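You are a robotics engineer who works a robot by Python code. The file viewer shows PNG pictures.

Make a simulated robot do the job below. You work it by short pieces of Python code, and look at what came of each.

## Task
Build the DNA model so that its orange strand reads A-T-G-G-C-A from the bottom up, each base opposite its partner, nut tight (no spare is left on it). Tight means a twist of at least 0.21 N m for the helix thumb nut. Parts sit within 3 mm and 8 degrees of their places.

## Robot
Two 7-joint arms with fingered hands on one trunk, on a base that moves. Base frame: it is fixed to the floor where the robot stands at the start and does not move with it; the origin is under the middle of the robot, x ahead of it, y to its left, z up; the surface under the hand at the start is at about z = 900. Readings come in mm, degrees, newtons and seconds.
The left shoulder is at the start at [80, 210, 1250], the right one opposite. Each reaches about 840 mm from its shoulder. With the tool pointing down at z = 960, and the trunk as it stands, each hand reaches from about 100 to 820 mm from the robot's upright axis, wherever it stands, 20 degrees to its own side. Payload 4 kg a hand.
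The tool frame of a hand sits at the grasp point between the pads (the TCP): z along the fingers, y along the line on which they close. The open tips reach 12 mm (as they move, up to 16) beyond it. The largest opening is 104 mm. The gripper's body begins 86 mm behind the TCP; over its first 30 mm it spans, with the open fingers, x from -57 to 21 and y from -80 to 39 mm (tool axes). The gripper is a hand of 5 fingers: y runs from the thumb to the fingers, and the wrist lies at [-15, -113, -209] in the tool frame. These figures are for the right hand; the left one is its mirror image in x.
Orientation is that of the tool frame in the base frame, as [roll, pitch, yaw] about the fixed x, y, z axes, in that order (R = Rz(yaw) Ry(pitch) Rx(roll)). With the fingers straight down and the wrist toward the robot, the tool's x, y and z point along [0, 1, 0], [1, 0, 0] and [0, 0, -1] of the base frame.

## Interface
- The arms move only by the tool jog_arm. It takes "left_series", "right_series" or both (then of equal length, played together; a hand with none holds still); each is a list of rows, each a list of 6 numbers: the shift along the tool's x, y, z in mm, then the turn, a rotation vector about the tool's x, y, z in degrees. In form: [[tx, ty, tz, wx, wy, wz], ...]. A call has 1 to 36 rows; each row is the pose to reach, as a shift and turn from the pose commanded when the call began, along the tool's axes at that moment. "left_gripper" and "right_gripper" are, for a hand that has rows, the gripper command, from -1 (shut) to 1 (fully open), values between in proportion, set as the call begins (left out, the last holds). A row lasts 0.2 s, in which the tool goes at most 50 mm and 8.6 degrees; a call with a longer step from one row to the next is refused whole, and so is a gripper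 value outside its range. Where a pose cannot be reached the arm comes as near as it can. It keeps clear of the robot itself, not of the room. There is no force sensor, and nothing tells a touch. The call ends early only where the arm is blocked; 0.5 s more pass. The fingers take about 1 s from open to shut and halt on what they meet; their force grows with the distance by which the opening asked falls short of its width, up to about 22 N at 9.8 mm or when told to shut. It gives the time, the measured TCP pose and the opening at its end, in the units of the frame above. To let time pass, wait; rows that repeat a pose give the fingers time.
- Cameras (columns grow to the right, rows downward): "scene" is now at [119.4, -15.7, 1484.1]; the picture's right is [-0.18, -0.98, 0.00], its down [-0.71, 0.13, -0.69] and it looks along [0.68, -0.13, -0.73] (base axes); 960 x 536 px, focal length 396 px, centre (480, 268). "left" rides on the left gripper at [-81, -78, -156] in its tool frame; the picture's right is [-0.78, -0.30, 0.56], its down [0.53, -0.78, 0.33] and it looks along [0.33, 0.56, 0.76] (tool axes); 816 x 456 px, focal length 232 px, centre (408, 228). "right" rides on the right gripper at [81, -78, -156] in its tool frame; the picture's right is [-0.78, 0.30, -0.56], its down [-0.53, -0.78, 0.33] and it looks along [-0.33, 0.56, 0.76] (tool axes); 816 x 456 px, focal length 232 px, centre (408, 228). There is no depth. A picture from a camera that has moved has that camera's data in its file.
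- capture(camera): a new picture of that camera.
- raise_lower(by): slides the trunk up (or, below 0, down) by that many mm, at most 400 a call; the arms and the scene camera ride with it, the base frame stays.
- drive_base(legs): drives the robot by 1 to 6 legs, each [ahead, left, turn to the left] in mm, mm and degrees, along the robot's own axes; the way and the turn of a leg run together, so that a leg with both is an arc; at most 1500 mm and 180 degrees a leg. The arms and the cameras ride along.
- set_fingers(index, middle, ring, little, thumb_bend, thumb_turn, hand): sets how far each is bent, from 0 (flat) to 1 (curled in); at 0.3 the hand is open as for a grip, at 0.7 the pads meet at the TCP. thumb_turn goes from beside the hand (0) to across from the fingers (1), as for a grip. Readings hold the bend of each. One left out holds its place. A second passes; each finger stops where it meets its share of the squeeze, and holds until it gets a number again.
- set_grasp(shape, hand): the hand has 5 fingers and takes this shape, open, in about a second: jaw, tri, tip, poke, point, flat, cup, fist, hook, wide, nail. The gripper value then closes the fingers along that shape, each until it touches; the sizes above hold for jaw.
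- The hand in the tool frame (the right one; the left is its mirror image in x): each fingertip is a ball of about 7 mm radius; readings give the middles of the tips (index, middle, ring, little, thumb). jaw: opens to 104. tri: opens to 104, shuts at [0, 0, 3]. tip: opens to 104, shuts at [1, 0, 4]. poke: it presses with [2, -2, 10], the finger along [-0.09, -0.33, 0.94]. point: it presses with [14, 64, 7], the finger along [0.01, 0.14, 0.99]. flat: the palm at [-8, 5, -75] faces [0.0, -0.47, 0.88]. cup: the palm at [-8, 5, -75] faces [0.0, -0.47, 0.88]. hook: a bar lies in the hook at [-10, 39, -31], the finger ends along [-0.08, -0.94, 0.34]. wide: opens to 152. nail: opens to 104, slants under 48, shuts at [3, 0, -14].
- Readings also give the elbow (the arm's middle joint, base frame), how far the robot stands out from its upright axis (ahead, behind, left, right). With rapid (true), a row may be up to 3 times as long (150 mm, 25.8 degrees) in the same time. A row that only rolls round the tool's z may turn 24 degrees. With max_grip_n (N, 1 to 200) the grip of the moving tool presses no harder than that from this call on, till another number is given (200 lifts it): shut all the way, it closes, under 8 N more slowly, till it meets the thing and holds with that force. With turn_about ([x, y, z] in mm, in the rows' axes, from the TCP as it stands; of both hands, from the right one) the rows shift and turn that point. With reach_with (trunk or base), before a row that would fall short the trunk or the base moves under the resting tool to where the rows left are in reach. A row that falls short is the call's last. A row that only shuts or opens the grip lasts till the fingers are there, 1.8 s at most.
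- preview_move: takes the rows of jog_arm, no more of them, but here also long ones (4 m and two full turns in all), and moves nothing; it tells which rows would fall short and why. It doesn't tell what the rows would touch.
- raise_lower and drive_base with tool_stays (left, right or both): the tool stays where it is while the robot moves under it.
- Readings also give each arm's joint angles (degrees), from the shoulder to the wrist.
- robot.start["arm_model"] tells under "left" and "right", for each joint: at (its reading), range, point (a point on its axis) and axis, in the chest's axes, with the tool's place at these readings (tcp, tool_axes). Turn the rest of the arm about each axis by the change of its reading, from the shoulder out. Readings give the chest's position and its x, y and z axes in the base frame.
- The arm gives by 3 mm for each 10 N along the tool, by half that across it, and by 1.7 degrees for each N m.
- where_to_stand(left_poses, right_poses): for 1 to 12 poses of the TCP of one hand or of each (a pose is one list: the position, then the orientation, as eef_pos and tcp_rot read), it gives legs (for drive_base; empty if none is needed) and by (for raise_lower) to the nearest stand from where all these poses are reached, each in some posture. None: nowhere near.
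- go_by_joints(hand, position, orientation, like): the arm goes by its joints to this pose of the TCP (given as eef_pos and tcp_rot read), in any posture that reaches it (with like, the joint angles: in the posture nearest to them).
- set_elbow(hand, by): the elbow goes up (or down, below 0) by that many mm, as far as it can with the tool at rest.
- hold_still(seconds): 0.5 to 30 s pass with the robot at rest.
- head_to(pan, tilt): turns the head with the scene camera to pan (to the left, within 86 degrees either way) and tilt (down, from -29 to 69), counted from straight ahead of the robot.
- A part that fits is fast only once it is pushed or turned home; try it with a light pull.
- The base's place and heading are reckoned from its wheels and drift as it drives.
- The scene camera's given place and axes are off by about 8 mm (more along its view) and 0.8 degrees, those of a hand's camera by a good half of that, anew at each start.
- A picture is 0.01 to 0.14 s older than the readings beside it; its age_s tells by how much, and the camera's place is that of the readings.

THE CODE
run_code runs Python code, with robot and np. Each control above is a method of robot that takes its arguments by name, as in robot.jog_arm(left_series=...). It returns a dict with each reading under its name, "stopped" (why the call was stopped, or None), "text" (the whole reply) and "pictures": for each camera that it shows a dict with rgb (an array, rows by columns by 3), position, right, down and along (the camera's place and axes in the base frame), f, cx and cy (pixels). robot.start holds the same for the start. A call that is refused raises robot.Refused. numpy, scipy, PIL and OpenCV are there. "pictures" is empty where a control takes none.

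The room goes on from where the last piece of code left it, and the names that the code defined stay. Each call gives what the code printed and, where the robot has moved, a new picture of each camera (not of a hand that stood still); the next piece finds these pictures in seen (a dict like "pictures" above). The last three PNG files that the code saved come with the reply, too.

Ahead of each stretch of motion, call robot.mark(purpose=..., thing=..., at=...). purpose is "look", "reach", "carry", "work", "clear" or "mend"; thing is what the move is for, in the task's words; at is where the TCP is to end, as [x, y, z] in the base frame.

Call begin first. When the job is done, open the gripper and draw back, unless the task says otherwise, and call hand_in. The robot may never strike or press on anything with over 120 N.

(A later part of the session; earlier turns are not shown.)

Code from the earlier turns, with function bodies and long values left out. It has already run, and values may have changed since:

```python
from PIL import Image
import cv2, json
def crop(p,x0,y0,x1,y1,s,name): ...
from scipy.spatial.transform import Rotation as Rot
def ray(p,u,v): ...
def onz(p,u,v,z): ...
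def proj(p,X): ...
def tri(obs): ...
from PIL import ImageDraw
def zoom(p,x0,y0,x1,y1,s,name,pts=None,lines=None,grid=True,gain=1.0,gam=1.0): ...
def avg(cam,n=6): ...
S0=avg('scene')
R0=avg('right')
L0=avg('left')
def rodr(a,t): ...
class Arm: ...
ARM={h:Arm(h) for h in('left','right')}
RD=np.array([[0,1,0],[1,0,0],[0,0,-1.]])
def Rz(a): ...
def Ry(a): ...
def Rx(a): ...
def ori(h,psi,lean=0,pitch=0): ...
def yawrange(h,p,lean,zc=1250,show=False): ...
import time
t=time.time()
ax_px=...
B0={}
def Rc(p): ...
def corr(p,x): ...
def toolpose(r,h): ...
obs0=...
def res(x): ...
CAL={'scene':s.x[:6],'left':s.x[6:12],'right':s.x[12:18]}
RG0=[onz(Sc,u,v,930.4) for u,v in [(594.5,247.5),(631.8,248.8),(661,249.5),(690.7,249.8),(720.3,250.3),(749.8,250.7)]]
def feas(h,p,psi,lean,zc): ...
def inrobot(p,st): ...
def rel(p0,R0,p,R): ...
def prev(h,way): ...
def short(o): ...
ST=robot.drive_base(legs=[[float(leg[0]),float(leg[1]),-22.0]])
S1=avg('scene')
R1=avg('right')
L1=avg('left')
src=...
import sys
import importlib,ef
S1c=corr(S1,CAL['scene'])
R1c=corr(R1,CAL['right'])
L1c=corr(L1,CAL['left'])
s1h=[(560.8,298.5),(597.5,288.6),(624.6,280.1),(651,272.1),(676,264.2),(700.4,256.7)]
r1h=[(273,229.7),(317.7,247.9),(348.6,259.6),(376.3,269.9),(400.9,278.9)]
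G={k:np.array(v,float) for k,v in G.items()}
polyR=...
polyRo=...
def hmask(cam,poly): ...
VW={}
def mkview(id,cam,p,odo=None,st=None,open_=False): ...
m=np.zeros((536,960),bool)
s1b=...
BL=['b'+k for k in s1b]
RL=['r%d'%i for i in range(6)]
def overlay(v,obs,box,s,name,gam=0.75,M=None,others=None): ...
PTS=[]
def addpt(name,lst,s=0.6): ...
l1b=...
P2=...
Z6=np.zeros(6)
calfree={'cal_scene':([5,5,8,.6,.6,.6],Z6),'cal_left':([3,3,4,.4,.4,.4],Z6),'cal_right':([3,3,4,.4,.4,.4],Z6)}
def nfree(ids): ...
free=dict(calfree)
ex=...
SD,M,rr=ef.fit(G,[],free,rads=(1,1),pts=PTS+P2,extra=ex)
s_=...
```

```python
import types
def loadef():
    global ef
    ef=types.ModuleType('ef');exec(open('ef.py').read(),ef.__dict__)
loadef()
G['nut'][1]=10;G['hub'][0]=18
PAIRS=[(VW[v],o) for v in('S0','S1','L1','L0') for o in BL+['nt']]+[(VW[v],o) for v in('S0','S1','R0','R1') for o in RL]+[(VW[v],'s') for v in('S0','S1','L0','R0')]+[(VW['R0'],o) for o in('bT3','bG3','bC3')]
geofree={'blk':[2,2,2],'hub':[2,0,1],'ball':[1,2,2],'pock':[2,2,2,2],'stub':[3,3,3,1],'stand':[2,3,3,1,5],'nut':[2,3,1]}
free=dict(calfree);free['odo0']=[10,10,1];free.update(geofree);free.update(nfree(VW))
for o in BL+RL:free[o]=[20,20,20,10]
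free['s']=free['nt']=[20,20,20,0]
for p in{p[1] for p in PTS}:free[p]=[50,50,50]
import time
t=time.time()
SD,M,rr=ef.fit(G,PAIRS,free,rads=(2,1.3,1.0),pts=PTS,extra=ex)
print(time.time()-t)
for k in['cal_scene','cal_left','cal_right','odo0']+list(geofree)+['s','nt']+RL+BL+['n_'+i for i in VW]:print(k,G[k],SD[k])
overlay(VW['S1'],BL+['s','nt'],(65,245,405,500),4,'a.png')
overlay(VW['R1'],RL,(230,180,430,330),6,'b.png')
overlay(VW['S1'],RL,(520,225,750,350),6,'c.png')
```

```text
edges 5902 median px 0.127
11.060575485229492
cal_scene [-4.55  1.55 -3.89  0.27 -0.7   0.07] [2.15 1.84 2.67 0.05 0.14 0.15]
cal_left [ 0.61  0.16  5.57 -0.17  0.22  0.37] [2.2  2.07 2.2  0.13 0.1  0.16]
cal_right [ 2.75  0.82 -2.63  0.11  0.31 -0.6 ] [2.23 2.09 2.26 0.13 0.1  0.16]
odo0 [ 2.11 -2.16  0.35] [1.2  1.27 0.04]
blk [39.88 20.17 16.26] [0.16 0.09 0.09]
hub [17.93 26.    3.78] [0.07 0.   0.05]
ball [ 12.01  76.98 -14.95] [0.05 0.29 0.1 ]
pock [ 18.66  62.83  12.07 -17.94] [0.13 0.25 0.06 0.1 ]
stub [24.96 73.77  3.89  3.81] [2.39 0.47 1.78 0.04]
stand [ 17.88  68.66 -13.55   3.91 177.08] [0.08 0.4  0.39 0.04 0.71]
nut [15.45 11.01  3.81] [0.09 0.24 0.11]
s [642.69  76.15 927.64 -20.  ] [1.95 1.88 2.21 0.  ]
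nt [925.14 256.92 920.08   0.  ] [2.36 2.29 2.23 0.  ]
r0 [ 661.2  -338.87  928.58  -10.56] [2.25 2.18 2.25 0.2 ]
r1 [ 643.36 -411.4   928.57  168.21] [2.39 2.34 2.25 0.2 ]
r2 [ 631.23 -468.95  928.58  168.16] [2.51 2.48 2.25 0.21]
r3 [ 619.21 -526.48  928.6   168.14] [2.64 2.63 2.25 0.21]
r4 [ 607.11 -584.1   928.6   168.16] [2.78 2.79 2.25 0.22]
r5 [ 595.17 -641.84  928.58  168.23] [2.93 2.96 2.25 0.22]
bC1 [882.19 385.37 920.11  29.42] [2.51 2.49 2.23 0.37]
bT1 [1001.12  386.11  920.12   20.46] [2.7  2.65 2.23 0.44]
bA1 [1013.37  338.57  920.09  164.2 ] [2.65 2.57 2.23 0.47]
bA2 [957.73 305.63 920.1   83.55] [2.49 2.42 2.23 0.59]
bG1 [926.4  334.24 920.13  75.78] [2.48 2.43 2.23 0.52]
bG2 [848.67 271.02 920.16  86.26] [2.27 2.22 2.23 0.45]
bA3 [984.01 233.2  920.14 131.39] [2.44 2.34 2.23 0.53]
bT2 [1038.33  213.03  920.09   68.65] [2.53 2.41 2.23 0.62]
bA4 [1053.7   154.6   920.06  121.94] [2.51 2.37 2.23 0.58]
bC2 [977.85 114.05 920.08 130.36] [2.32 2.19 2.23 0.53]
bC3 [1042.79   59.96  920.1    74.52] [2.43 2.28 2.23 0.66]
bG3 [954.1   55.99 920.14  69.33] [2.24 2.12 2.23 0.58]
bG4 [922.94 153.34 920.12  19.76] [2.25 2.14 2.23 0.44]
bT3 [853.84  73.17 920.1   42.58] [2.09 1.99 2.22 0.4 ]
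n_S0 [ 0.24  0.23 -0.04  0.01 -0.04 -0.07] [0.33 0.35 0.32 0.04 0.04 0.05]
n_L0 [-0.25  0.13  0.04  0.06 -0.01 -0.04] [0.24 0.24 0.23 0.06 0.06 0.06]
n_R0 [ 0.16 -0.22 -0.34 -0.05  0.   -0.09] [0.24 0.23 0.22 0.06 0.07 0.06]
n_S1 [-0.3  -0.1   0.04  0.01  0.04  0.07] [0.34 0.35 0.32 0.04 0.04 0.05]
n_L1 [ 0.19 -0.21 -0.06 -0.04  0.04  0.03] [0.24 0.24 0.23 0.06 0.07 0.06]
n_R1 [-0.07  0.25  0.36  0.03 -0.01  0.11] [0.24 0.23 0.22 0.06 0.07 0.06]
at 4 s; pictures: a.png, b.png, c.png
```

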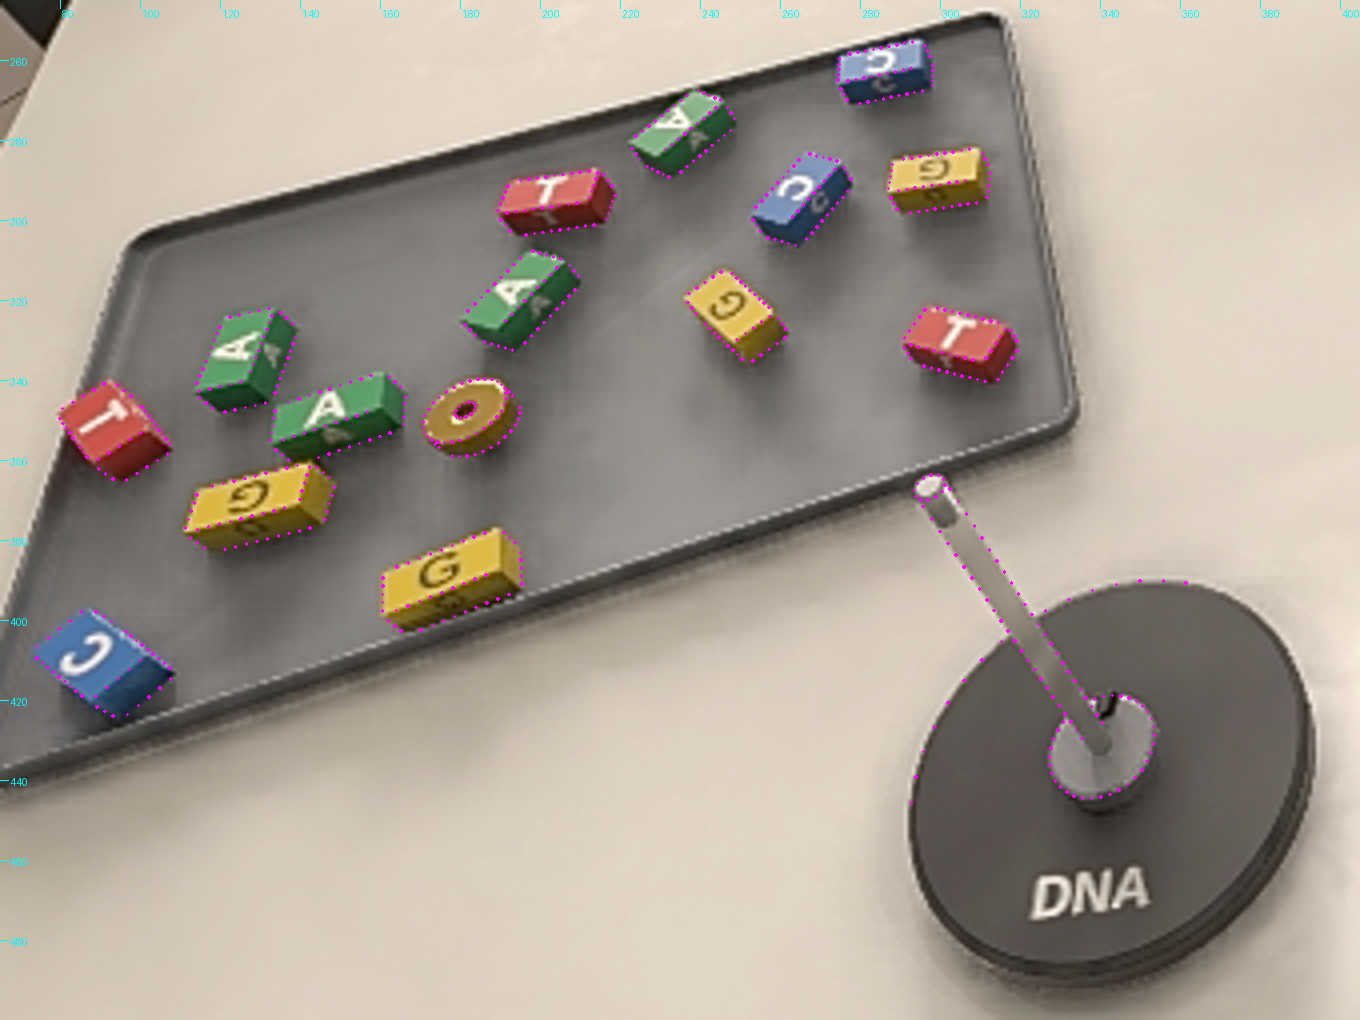

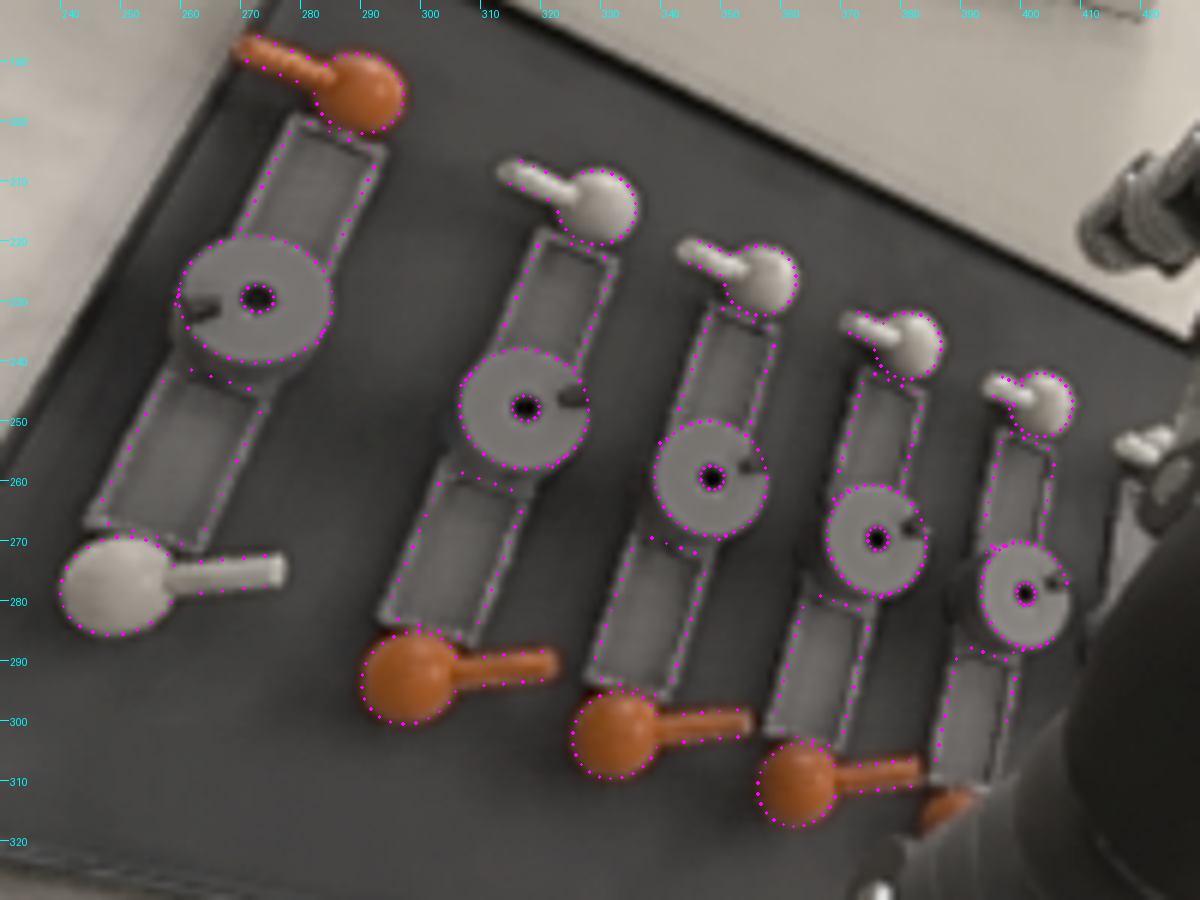

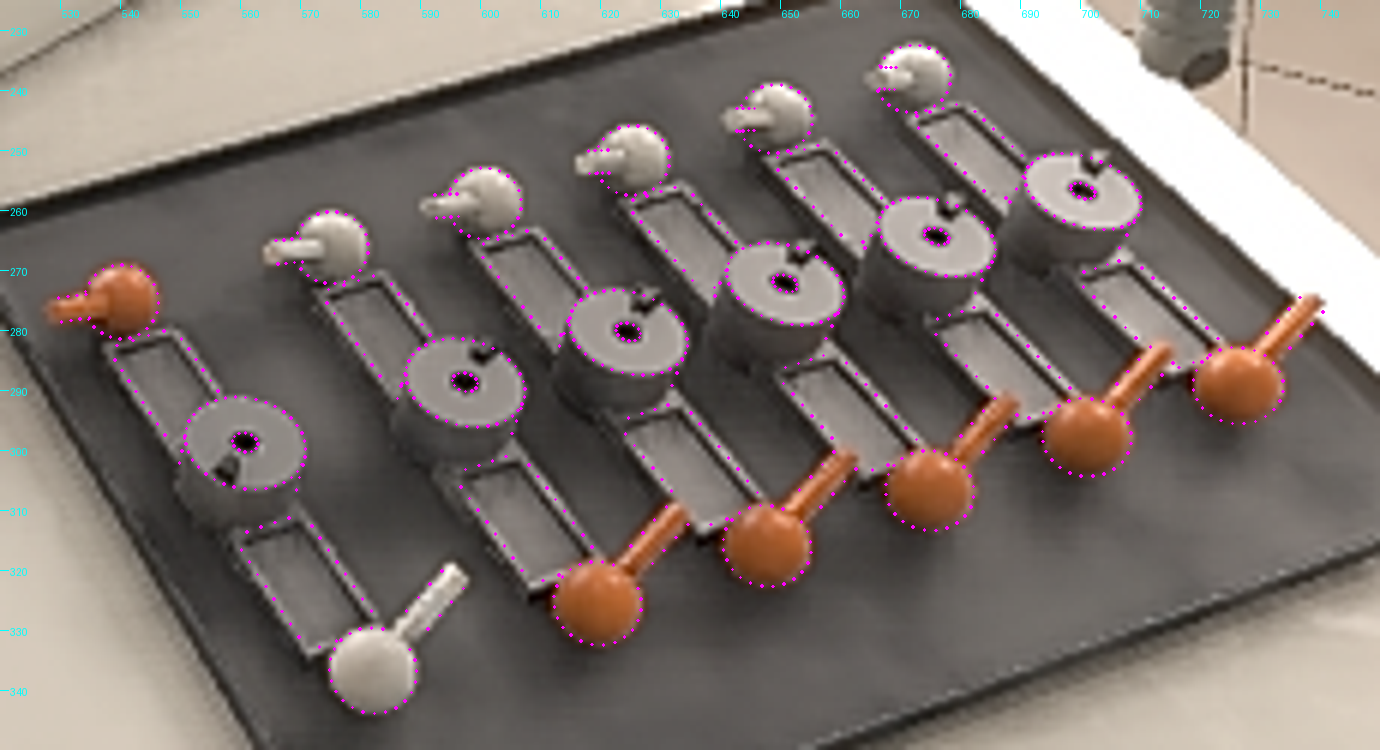

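```python
def topview(v,c,half,s,name=None,z=None,gam=0.7,yaw=0):
    # rectified view of the plane z=c[2]; up = +x (turned by yaw), left = +y
    n=int(2*half*s);a=(np.arange(n)+.5)/s-half
    X,Y=np.meshgrid(-a,-a,indexing='ij');P=np.stack([X,Y,0*X],-1)@Rz(yaw).T+np.array(c[:3])
    U=ef.pj(v,ef.campose(v,G),P)-.5
    im=cv2.remap(v['img'],U[...,0].astype(np.float32),U[...,1].astype(np.float32),cv2.INTER_CUBIC)
    im=(((im/255.)**gam)*255).astype(np.uint8)
    if name:Image.fromarray(im).save(name)
    return im
def drawdir(im,s,angs,r0=5,r1=25):
    im=im.copy();n=im.shape[0]/2
    for a in angs:
        c,s_=np.cos(np.radians(a)),np.sin(np.radians(a))
        cv2.line(im,(int(n-s_*r0*s),int(n-c*r0*s)),(int(n-s_*r1*s),int(n-c*r1*s)),(255,0,255),1)
    return im
ims=[drawdir(topview(VW[i],G['s'][:3]+[0,0,2],25,8),8,[-20]) for i in('S1','L0','R0')]
ims2=[drawdir(topview(VW[i],G[r][:3]+[0,0,2],25,8,yaw=G[r][3]),8,[126]) for i,r in(('R1','r0'),('R1','r1'),('S1','r0'))]
Image.fromarray(np.vstack([np.hstack(ims),np.hstack(ims2)])).save('a.png')
zoom(S1,650,70,830,250,6,'b.png',gam=0.6)
Image.fromarray(np.hstack([topview(VW[i],G['s'][:3]+[0,0,-13.5],75,4,yaw=-20) for i in('S1','L0')])).save('c.png')
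```

```text
at 4 s; pictures: a.png, b.png, c.png
```

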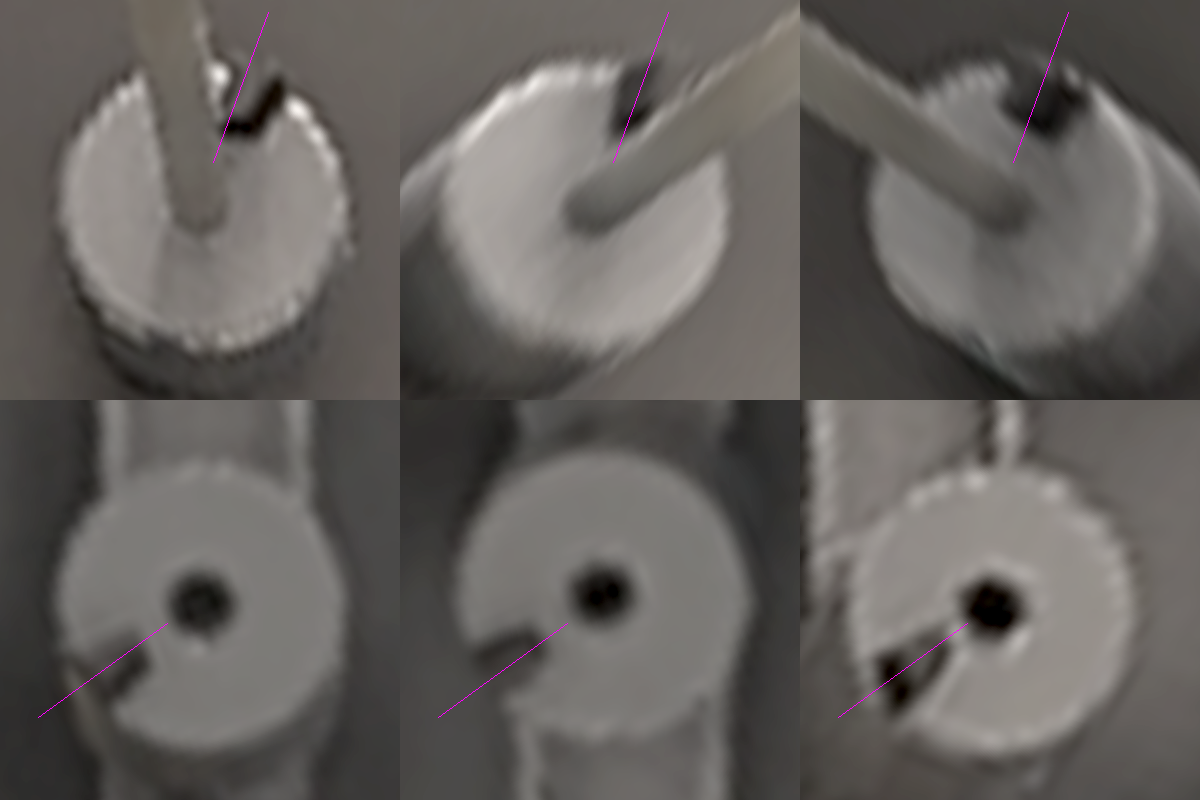

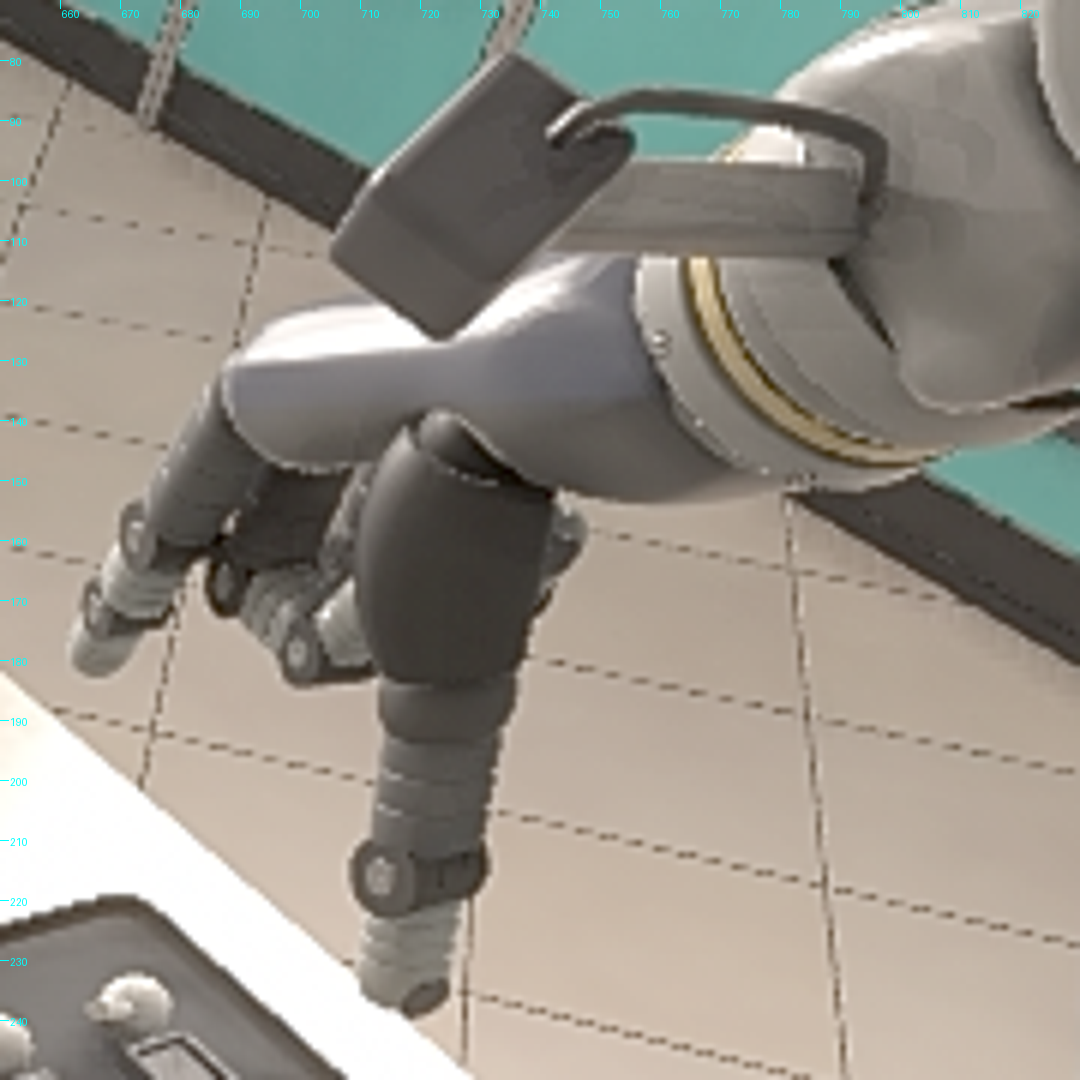

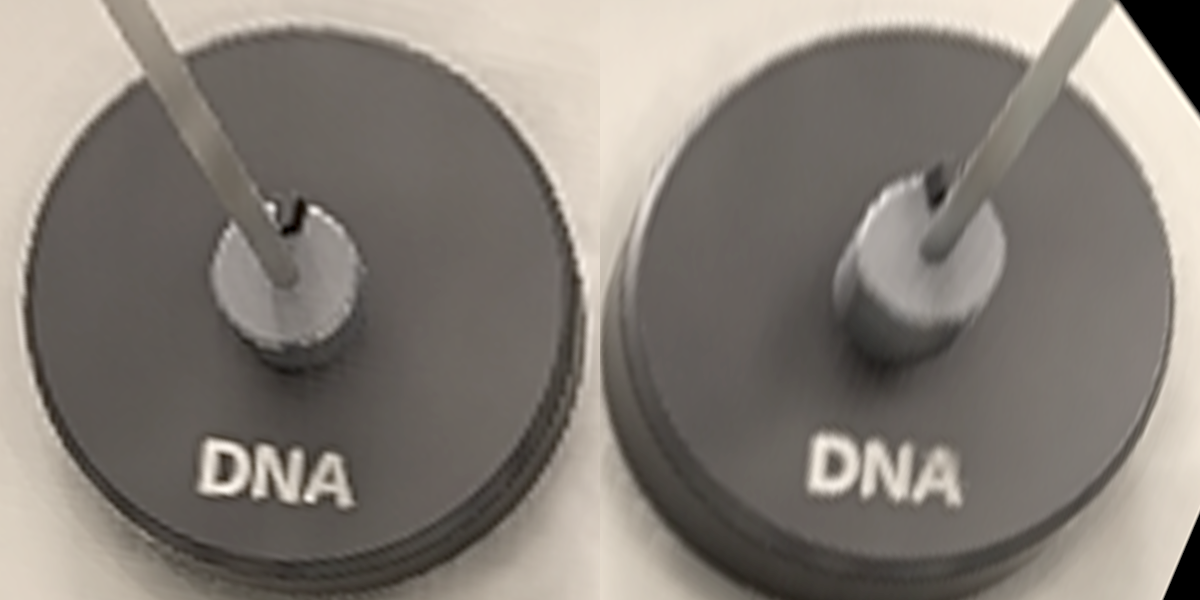

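```python
def vray(v,u,w):
    p,R=ef.campose(v,G);d=R@[(u-v['cx'])/v['f'],(w-v['cy'])/v['f'],1];return p,d/np.linalg.norm(d)
tp,tR=toolpose(ST,'right')
def intool(v,u,w,x):
    p,d=vray(v,u,w);p=tR.T@(p-tp);d=tR.T@d;return p+d*(x-p[0])/d[0]
for n,(X,Y,x) in {'itip':(98,647,1),'iDIP':(92,605,9),'iPIP':(133,533,11),'iMCP':(250,420,5),'mPIP':(222,583,-2),'mDIP':(302,655,-2),'ttip':(403,972,0),'tIP':(378,877,9),'tMCP':(448,690,0),'tbase':(455,480,3),'palmedge':(300,470,18),'palm2':(380,455,18),'cam1':(332,255,80),'cam2':(443,340,80)}.items():
    print(n,intool(VW['S1'],650+X/6,70+Y/6,x).round())
print(ef.pj(VW['S1'],ef.campose(VW['S1'],G),np.array(ST['right_fingertips'])@tR.T+tp)*6-np.array([650,70])*6)
tips=ef.pj(VW['R1'],ef.campose(VW['R1'],G),np.array(ST['right_fingertips'])@tR.T+tp)
zoom(R1,340,170,520,380,6,'a.png',gam=0.55,pts=tips)
tp,tR=toolpose(ST,'left')
tips=ef.pj(VW['L1'],ef.campose(VW['L1'],G),np.array(ST['left_fingertips'])@tR.T+tp)
zoom(L1,296,170,476,380,6,'b.png',gam=0.7,pts=tips)
```

```text
itip [ 1. 60.  8.]
iDIP [ 9. 57. -6.]
iPIP [ 11.  50. -28.]
iMCP [  5.  36. -62.]
mPIP [ -2.  33. -24.]
mDIP [ -2.   3. -26.]
ttip [  0. -59.   7.]
tIP [  9. -51. -12.]
tMCP [  0. -37. -44.]
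tbase [  3. -19. -78.]
palmedge [ 18.   2. -70.]
palm2 [ 18. -15. -83.]
cam1 [  80.  -57. -145.]
cam2 [  80.  -84. -145.]
[[109.56 623.25]
 [398.15 582.7 ]
 [502.55 542.41]
 [562.12 515.24]
 [415.78 954.69]]
at 4 s; pictures: a.png, b.png
```

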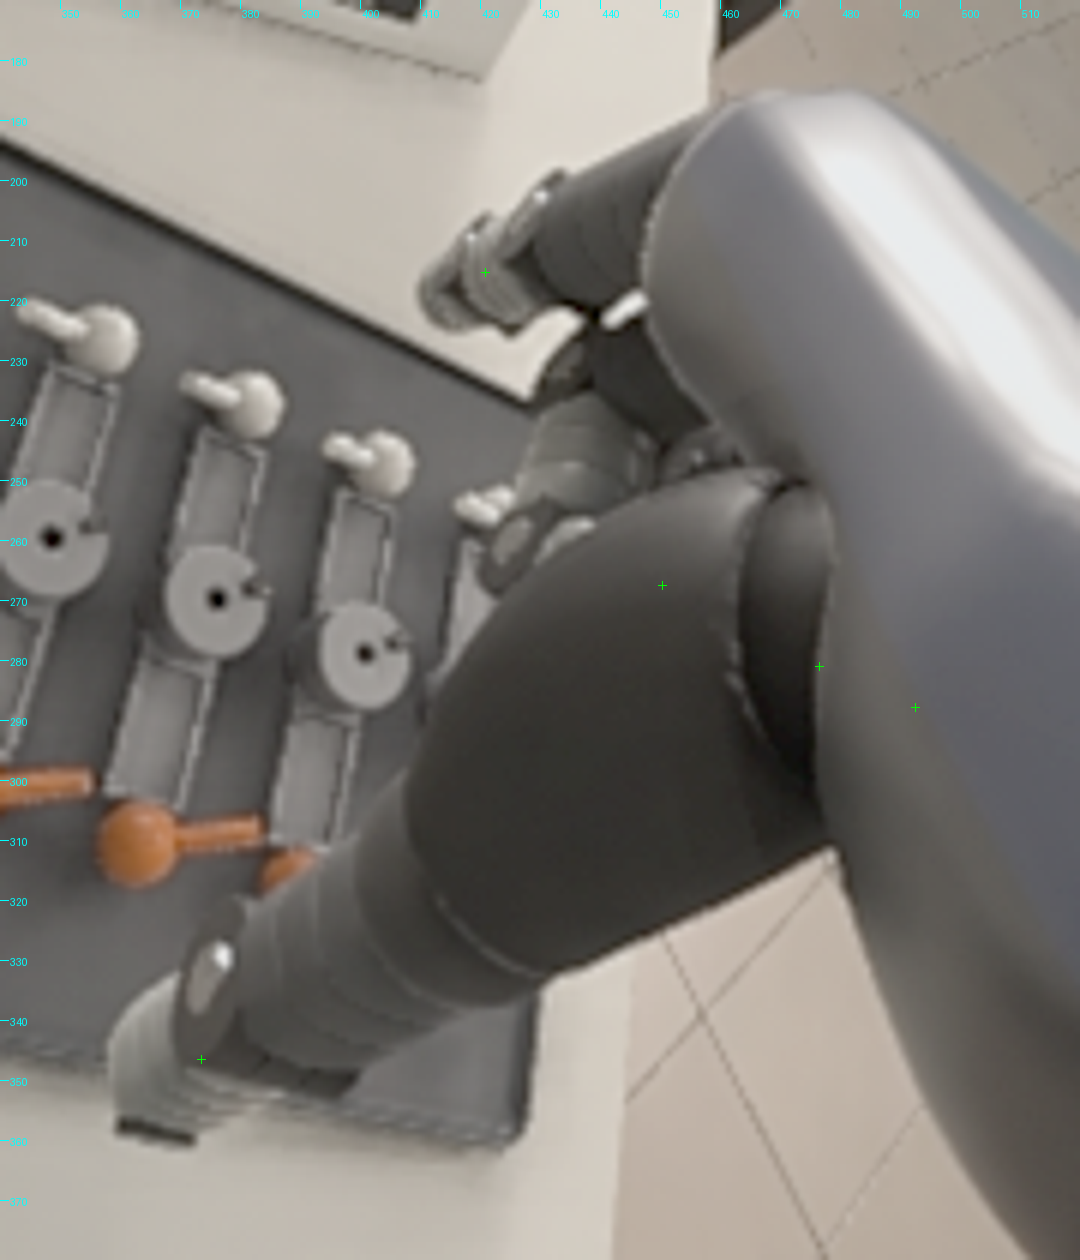

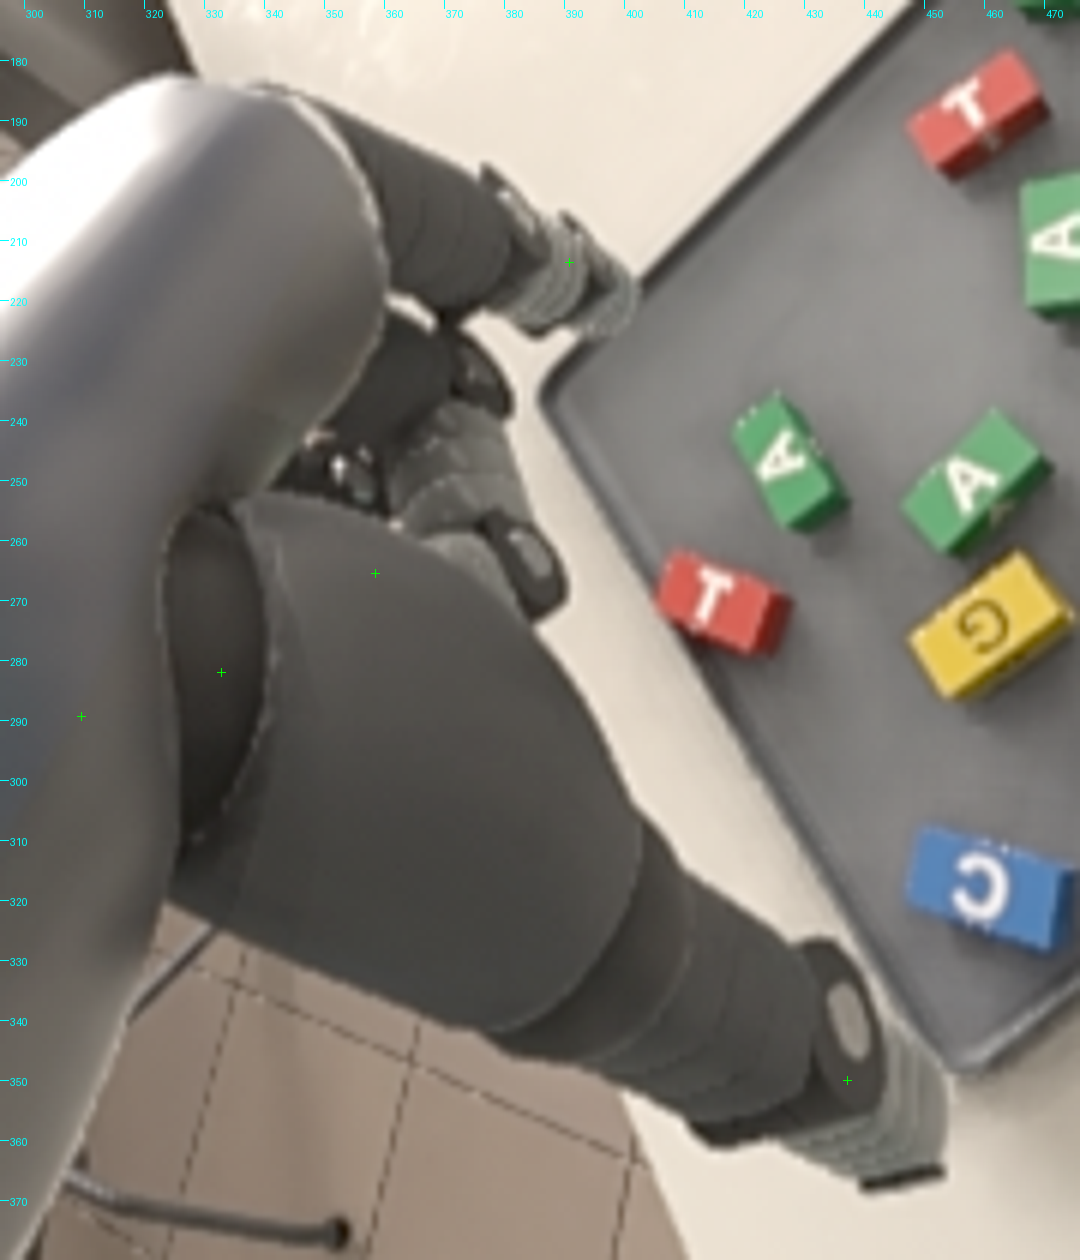

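```python
from scipy.interpolate import PchipInterpolator
from scipy.ndimage import gaussian_filter1d
GOFF={'right':np.array([0.5,0,4.5]),'left':np.array([-0.5,0,4.5])}
def w2pose(h,w):
    R=ori(h,w[3],w[4],w[5] if len(w)>5 else 0);return np.array(w[:3],float)-R@GOFF[h],R
def pose2w(h,p,R,near=0):
    y=R[:,1];psi=np.degrees(np.arctan2(y[1],y[0]));psi=(psi-near+180)%360-180+near
    e=Rot.from_matrix((Rz(psi)@RD).T@R).as_euler('XYZ',degrees=True)
    return np.r_[p+R@GOFF[h],psi,e[1]*(1 if h=='right' else -1),e[0]]
WNOW={'left':-22,'right':-22}
def curw(h):
    w=pose2w(h,*toolpose(ST,h),near=WNOW[h]);WNOW[h]=w[3];return w
def W6(w): return np.r_[np.array(w,float),np.zeros(6-len(w))]
def path(ws,vmax=44,wmax=7.6,blend=0.7,slow_end=None,slow_start=None,acc=14):
    # ws: waypoints (x,y,z,psi,lean,pitch); returns rows of such, corners rounded, eased at both ends
    ws=np.array([W6(w) for w in ws]);sc=np.array([1,1,1,vmax/wmax,vmax/wmax,vmax/wmax])
    def dist(d):d=d*sc;return np.maximum(np.linalg.norm(d[...,:3],axis=-1),np.linalg.norm(d[...,3:],axis=-1))
    pts=[ws[0]]
    for i in range(1,len(ws)-1):
        a,b,c=ws[i-1],ws[i],ws[i+1];la,lc=dist(b-a),dist(c-b)
        ra=min(blend*la*(0.7 if i>1 else 0.8),70);rc=min(blend*lc*(0.7 if i<len(ws)-2 else 0.8),70)
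        A=b+(a-b)*ra/max(la,1e-6);C=b+(c-b)*rc/max(lc,1e-6)
        for t in np.linspace(0,1,14):pts.append((1-t)**2*A+2*t*(1-t)*b+t*t*C)
    pts.append(ws[-1]);pts=np.array(pts);s=np.r_[0,np.cumsum(dist(np.diff(pts,axis=0))+1e-9)]
    S=np.linspace(0,s[-1],600);rem=s[-1]-S
    v=np.minimum(vmax,np.minimum(np.sqrt(2*acc*S+4),np.sqrt(2*acc*rem+4)))
    if slow_end:v=np.minimum(v,np.sqrt(slow_end[1]**2+2*acc*np.maximum(rem-slow_end[0],0)))
    if slow_start:v=np.minimum(v,np.sqrt(slow_start[1]**2+2*acc*np.maximum(S-slow_start[0],0)))
    T=np.r_[0,np.cumsum(np.diff(S)/((v[1:]+v[:-1])/2))];n=max(1,int(np.ceil(T[-1])))
    Sk=np.interp(np.arange(1,n+1)*T[-1]/n,T,S)
    return np.array([np.interp(Sk,s,pts[:,j]) for j in range(6)]).T
def handcaps(h,op):
    y=op/2+7.5
    ti=np.array([1,y,4.]);tt=np.array([0,-y,4.]);pip=np.array([6,.45*y+24,-26]);dip=ti+(pip-ti)*.35;tm=np.array([0,-.45*y-11,-44]);tip=tt+(tm-tt)*.33
    C=[(ti,dip,7.2,'itip'),(dip,pip,8.5,'idx'),(pip,(8,36,-62),10,'idx'),(tt,tip,7.5,'ttip'),(tip,tm,10,'thumb'),(tm,(2,-19,-78),15,'thumb'),
       ((-10,33,-24),(-10,3,-26),8.5,'mid'),((-10,3,-26),(-9.6,-4,-46),7.5,'mid'),((-10,33,-24),(-10,34,-62),9.5,'mid'),
       ((-27,30,-30),(-26,0,-34),8.5,'ring'),((-26,0,-34),(-26,-7,-55),7.5,'ring'),((-27,30,-30),(-27,30,-66),9.5,'ring'),
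       ((-43,24,-42),(-38,0,-43),8,'lit'),((-38,0,-43),(-36,-8,-61),7.5,'lit'),((-43,24,-42),(-45,22,-72),9,'lit'),
       ((10,28,-68),(-46,20,-76),12,'palm'),((6,-8,-86),(-41,-8,-88),17,'palm'),((3,-42,-112),(-38,-42,-112),21,'palm'),
       ((-15,-66,-140),(-15,-113,-209),46,'wrist'),((85,-83,-163),(85,-83,-164),34,'cam'),((85,-83,-163),(20,-108,-198),16,'brk')]
    m=np.array([1 if h=='right' else -1,1,1])
    return np.array([np.array(c[0])*m for c in C]),np.array([np.array(c[1])*m for c in C]),np.array([c[2] for c in C]),[c[3] for c in C]
def cloud(ob):
    t,R=ef.pose6(G[ob]);O=ef.MOD[ob[0]](G,np.array([100,200,300.]))[1];P=[]
    if ob[0]=='r':O=O+[('cyl',np.array([-8,11,0.]),np.array([-8,11,4.]),4.5)]
    if ob[0]=='s':O=O+[('cyl',np.array([0,0,-26.]),np.array([0,0,-13.5]),70)]
    for pr in O:
        if pr[0]=='box':
            g=np.stack(np.meshgrid(*[np.linspace(-1,1,max(2,int(a*2/3)+1)) for a in pr[2]]),-1).reshape(-1,3);P.append(pr[1]+g[abs(g).max(1)>.99]*pr[2])
        elif pr[0]=='sph':
            i=np.arange(120)+.5;z=1-i/60;a=i*2.39996;P.append(pr[1]+pr[2]*np.c_[np.sqrt(1-z*z)*np.cos(a),np.sqrt(1-z*z)*np.sin(a),z])
        else:
            a,b,r=pr[1:];H=np.linalg.norm(b-a);u=(b-a)/H;e=np.cross(u,[.3,.9,.1]);e/=np.linalg.norm(e);f=np.cross(u,e);n=max(8,int(r*1.8));th=np.arange(n)*2*np.pi/n;ring=np.outer(np.cos(th),e)+np.outer(np.sin(th),f)
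            for s in np.linspace(0,H,int(H/4)+2):P.append(a+u*s+r*ring)
            for k in(.33,.66):P.append(b+r*k*ring)
    return np.vstack(P)@R.T+t
def line(a,b,st=4):a=np.array(a,float);b=np.array(b,float);return a+np.outer(np.linspace(0,1,int(np.linalg.norm(b-a)/st)+2),b-a)
def vonz(v,u,w,z):p,d=vray(v,u,w);return p+d*(z-p[2])/d[2]
def vtri(lst):
    A=np.zeros((3,3));b=np.zeros(3)
    for id,u,w in lst:p,d=vray(VW[id],u,w);M=np.eye(3)-np.outer(d,d);A+=M;b+=M@p
    return np.linalg.solve(A,b)
cc=[vtri([('S1',467,265.5),('R1',238,131)]),vtri([('S0',514.3,71.5),('S1',414.5,110)]),vtri([('S0',682.3,51),('S1',574.5,64.5)]),vtri([('S1',603,194),('R1',421,182)])];print(np.array(cc))
ENV={'card':np.vstack([line(cc[0]+(cc[1]-cc[0])*t,cc[3]+(cc[2]-cc[3])*t,15) for t in np.linspace(0,1,22)])}
im=topview(VW['L1'],[950,215,911],230,2.6,'a.png',yaw=0);im=topview(VW['S1'],[950,215,911],230,2.6,'b.png',yaw=0)
```

```text
[[ 843.58 -250.2   903.88]
 [1013.99 -246.09 1158.66]
 [1030.16 -647.77 1162.75]
 [ 884.2  -663.88  902.02]]
at 4 s; pictures: a.png, b.png
```

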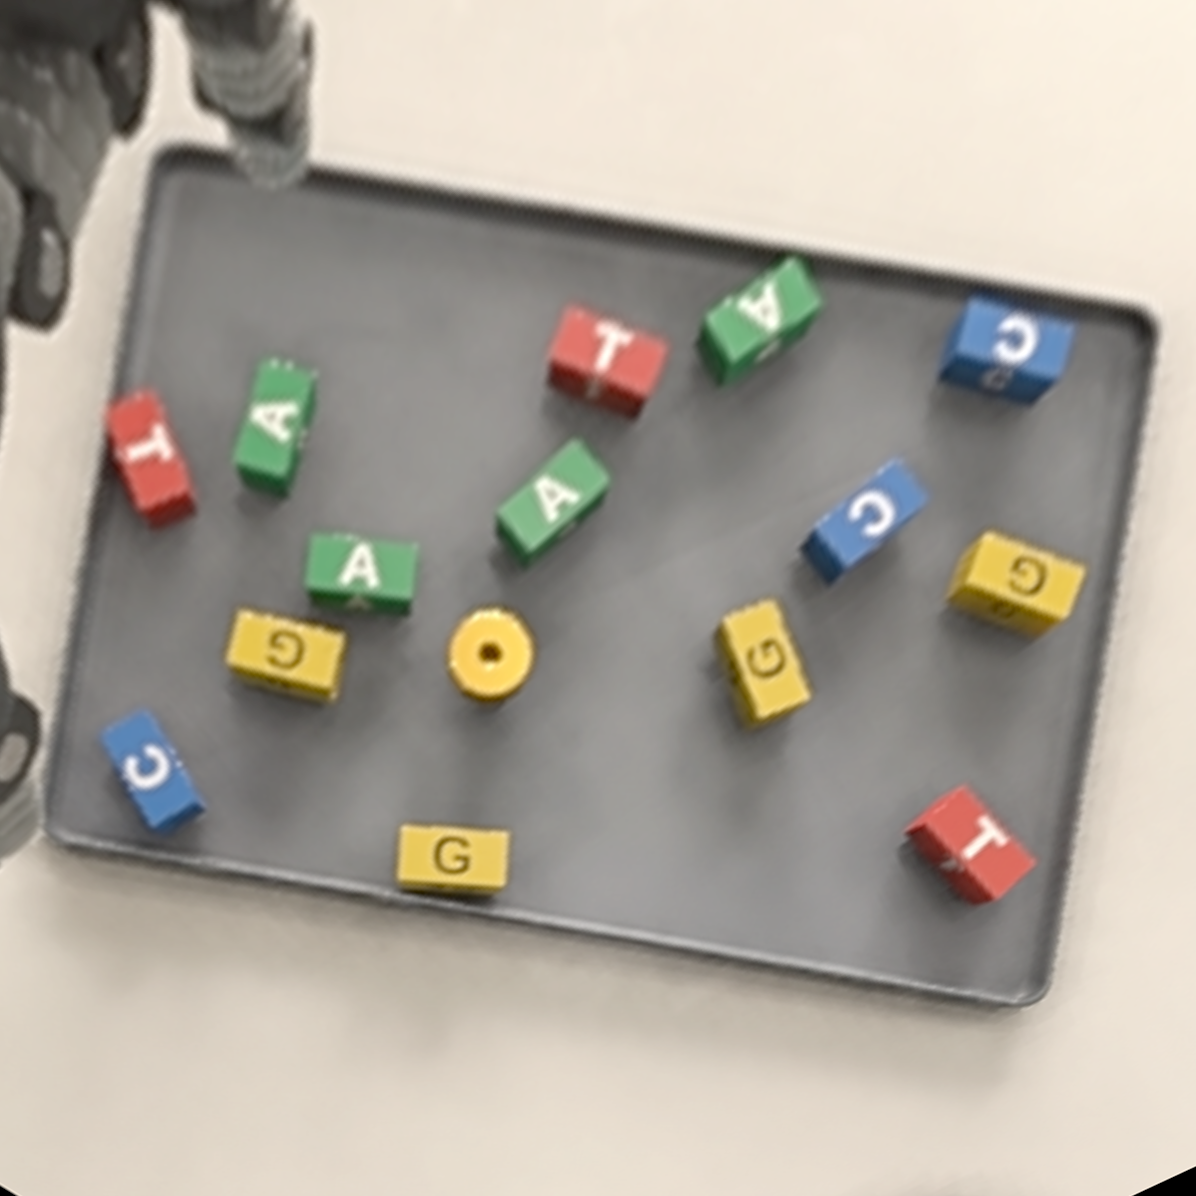

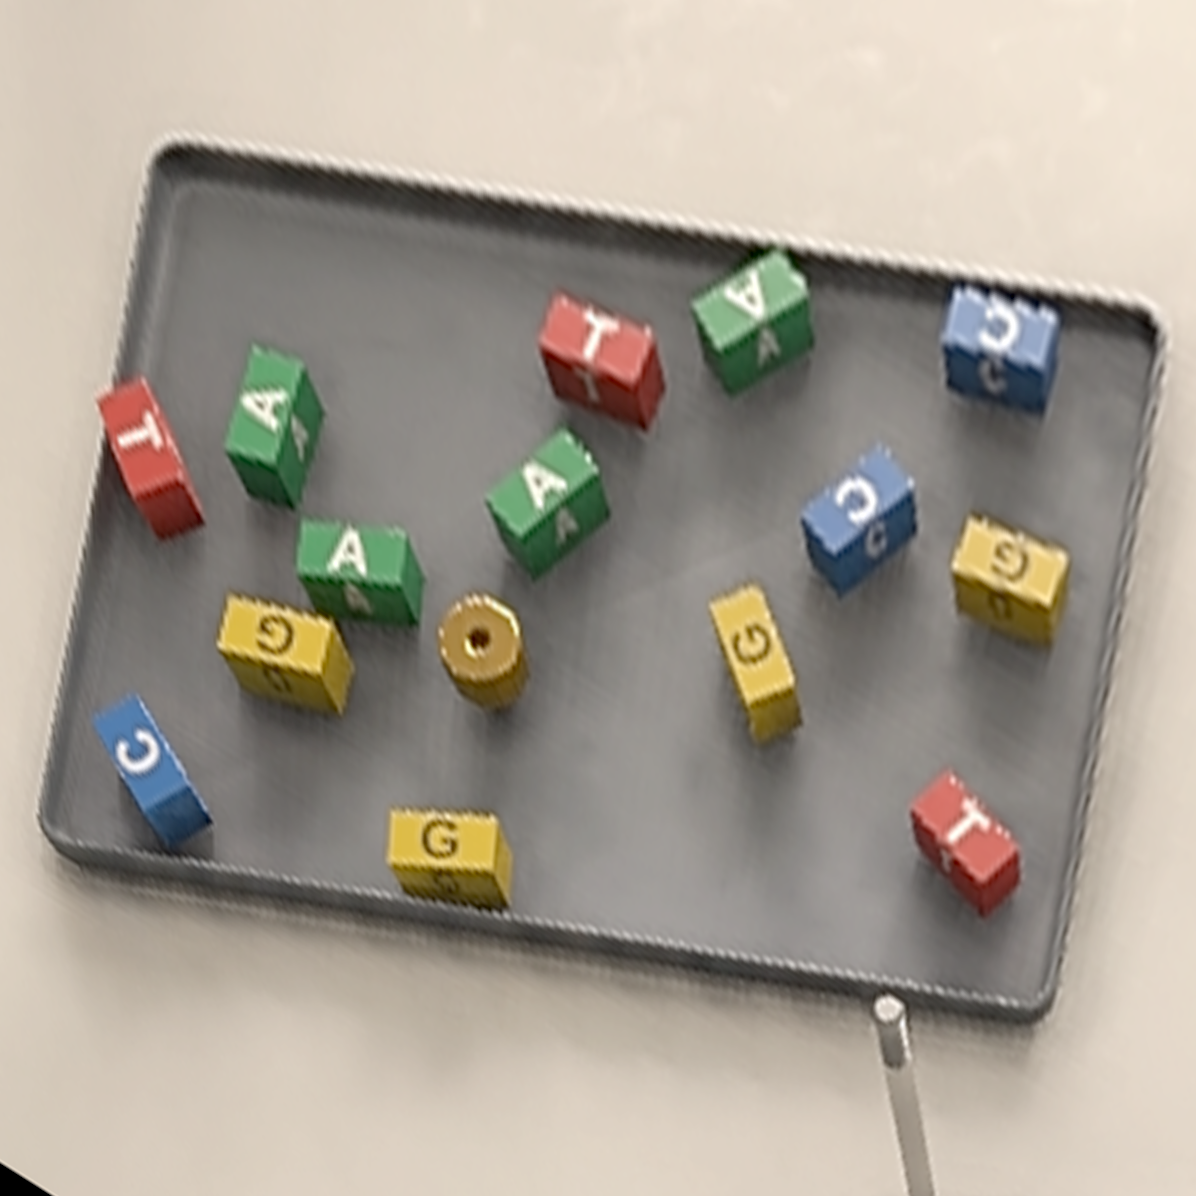

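```python
tc=[np.array([950+(598-Y)/2.6,215+(598-X)/2.6,910.]) for X,Y in[(160,146),(1160,313),(1042,1002),(46,838)]]
ENV['trayL']=np.vstack([line(tc[i],tc[(i+1)%4],3) for i in range(4)])
tc=[vonz(VW['S1'],u,w,909) for u,w in[(513,263),(673,219),(769,307),(582,376)]]
ENV['trayR']=np.vstack([line(tc[i],tc[(i+1)%4],3) for i in range(4)])
def chestT():return np.array(ST['chest position']),np.array(ST['chest axes']).T
print(chestT()[1]@[1,0,0],ST['robot x, y, heading'])
```

```text
[ 0.93 -0.37 -0.  ] [250.4, 73.2, -21.8]
at 4 s; pictures: none, as the robot has not moved
```

```python
OBJ=set(BL+RL+['s','nt'])
def segdist(A,B,P):
    d=B-A;t=np.clip(((P[None]-A[:,None])*d[:,None]).sum(2)/(d*d).sum(1)[:,None],0,1)
    return np.linalg.norm(P[None]-A[:,None]-t[...,None]*d[:,None],axis=2)
def simarm(h,rows,q=None):
    c,Rch=chestT();q=np.array(ST[h+'_joint angles']) if q is None else q;out=[]
    for w in rows:
        p,R=w2pose(h,w);q,e,er,pt=ARM[h].ik(Rch.T@(p-c),Rch.T@R,q,it=25,marg=1)
        out.append((q,e,er,Rch@pt[3]+c,Rch@pt[5]+c))
    return out
def check(h,rows,op,skip=(),n=4,held=None,pr=True):
    clouds={o:cloud(o) for o in OBJ if o not in skip};clouds.update(ENV)
    A0,B0_,r0,nm=handcaps(h,op);res={};sim=simarm(h,rows)
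    rr_=[W6(rows[0])];ss=[sim[0]];ii=[0]
    for i in range(1,len(rows)):
        for t in(.5,1):rr_.append(W6(rows[i-1])*(1-t)+W6(rows[i])*t);ss.append(sim[i]);ii.append(i)
    if held is not None:
        hp=held[::3]
    for w,s,i in zip(rr_,ss,ii):
        p,R=w2pose(h,w);A=np.vstack([A0@R.T+p,s[3]]);B=np.vstack([B0_@R.T+p,s[4]]);r=np.r_[r0,58];nn=nm+['forearm']
        z=np.minimum(A[:,2],B[:,2])-r-904;j=z.argmin()
        if z[j]<res.get('table',(1e9,))[0]:res['table']=(round(float(z[j]),1),nn[j],i)
        for o,P in clouds.items():
            if np.linalg.norm(P.mean(0)-p)>700:continue
            D=segdist(A,B,P).min(1)-r;j=D.argmin()
            if D[j]<res.get(o,(1e9,))[0]:res[o]=(round(float(D[j]),1),nn[j],i)
            if held is not None and np.linalg.norm(P.mean(0)-p)<400:
                from scipy.spatial import cKDTree
                d=cKDTree(P).query(hp@R.T+p)[0].min()
                if d<res.get('held-'+o,(1e9,))[0]:res['held-'+o]=(round(float(d),1),'',i)
    out=sorted(res.items(),key=lambda a:a[1][0])[:n]
    if pr:print(h,len(rows),'rows; near:',out,'; ik err',round(max(s[1] for s in sim),1),round(max(s[2] for s in sim),1),'q',sim[-1][0].round())
    return out
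def torows(h,rows):
    p0,R0=toolpose(ST,h);return [rel(p0,R0,*w2pose(h,W6(w))) for w in rows]
def pv(**k):
    n=max(len(v) for v in k.values());out=[]
    a={}
    for h,v in k.items():
        v=list(v)+[v[-1]]*(n-len(v))
        if n>36:v=[v[int(round(i))] for i in np.linspace(0,n-1,36)]
        a[h+'_series']=torows(h,v)
    o=robot.preview_move(**a);t=[str(o[x])[:260] for x in o if 'fall short' in x]
    print('preview:',t or 'ok');return not t
def gcmd(op):return float(np.clip(op/52-1,-1,1))
def stretch(rows,w0,n):
    rows=np.vstack([W6(w0),rows]);m=len(rows)-1
    return np.array([np.interp(np.arange(1,n+1)*m/n,np.arange(m+1),rows[:,j]) for j in range(6)]).T
def go(left=None,right=None,lg=None,rg=None,**kw):
    global ST
    R_={h:np.array([W6(w) for w in v]) for h,v in(('left',left),('right',right)) if v is not None}
    n=max(len(v) for v in R_.values())
    for h in R_:R_[h]=np.vstack([R_[h]]+[R_[h][-1]]*(n-len(R_[h])))
    parts=[slice(0,n)] if n<=36 else [slice(0,n//2),slice(n//2,n)]
    for sl in parts:
        a={h+'_series':torows(h,v[sl]) for h,v in R_.items()}
        if lg is not None:a['left_gripper']=lg
        if rg is not None:a['right_gripper']=rg
        ST=robot.jog_arm(**a,**kw)
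        for h,v in R_.items():WNOW[h]=v[sl][-1][3]
        if ST['stopped']:print('STOPPED',ST['stopped']);print(ST['text']);break
    for h,v in R_.items():
        w=curw(h);print(h,'t',ST['t'],'at',w.round(1),'err',(w-v[-1]).round(1),'width',ST[h+'_width'],'q',np.round(ST[h+'_joint angles']))
    ex_=[l for l in ST['text'].split('\n') if not any(l.startswith(k) for k in('t:','left_','right_','trunk travel','robot x','stands out','chest','head pan'))]
    if ex_:print(ex_)
    return ST
def mark(purpose,thing,h,w):robot.mark(purpose=purpose,thing=thing,at=[float(round(a,1)) for a in w2pose(h,W6(w))[0]])
gR=np.r_[G['r5'][:2],G['r5'][2]-8,-77,25]
hR=gR+[0,0,55,0,0]
rowsR=path([curw('right'),hR+[0,25,70,8,0],hR]);check('right',rowsR,46);check('right',[gR],46)
gL=np.r_[G['bA2'][:2],G['bA2'][2]-4.5,G['bA2'][3]-90,-24]
hL=gL+[0,0,50,0,0]
rowsL=path([curw('left'),hL+[-10,0,60,0,0],hL]);check('left',rowsL,32);check('left',[gL],32)
pv(left=rowsL,right=rowsR)
pv(left=path([curw('left'),gL]),right=path([curw('right'),gR]))
```

```text
right 12 rows; near: [('r5', (38.3, 'itip', 11)), ('r4', (42.5, 'ttip', 11)), ('trayR', (62.9, 'itip', 11)), ('table', (64.3, 'ttip', 11))] ; ik err 0.1 0.0 q [ 54.  47. -26.  69.  22. -68.  36.]
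right 1 rows; near: [('r5', (3.4, 'thumb', 0)), ('r4', (8.9, 'ttip', 0)), ('table', (9.3, 'ttip', 0)), ('trayR', (16.2, 'itip', 0))] ; ik err 0.0 0.0 q [ 53.  43. -26.  65.  21. -60.  34.]
left 8 rows; near: [('bG1', (38.9, 'ttip', 7)), ('bA2', (40.5, 'itip', 7)), ('bA1', (49.6, 'itip', 7)), ('nt', (51.7, 'ttip', 7))] ; ik err 0.1 0.0 q [ 58.  58. -65.  77.  19. -76.  15.]
left 1 rows; near: [('bG1', (-2.4, 'ttip', 0)), ('table', (4.6, 'itip', 0)), ('bA2', (5.7, 'ttip', 0)), ('nt', (22.3, 'thumb', 0))] ; ik err 0.0 0.0 q [ 57.  52. -64.  74.  13. -70.  15.]
preview: ok
preview: ok
at 4 s; pictures: scene
```

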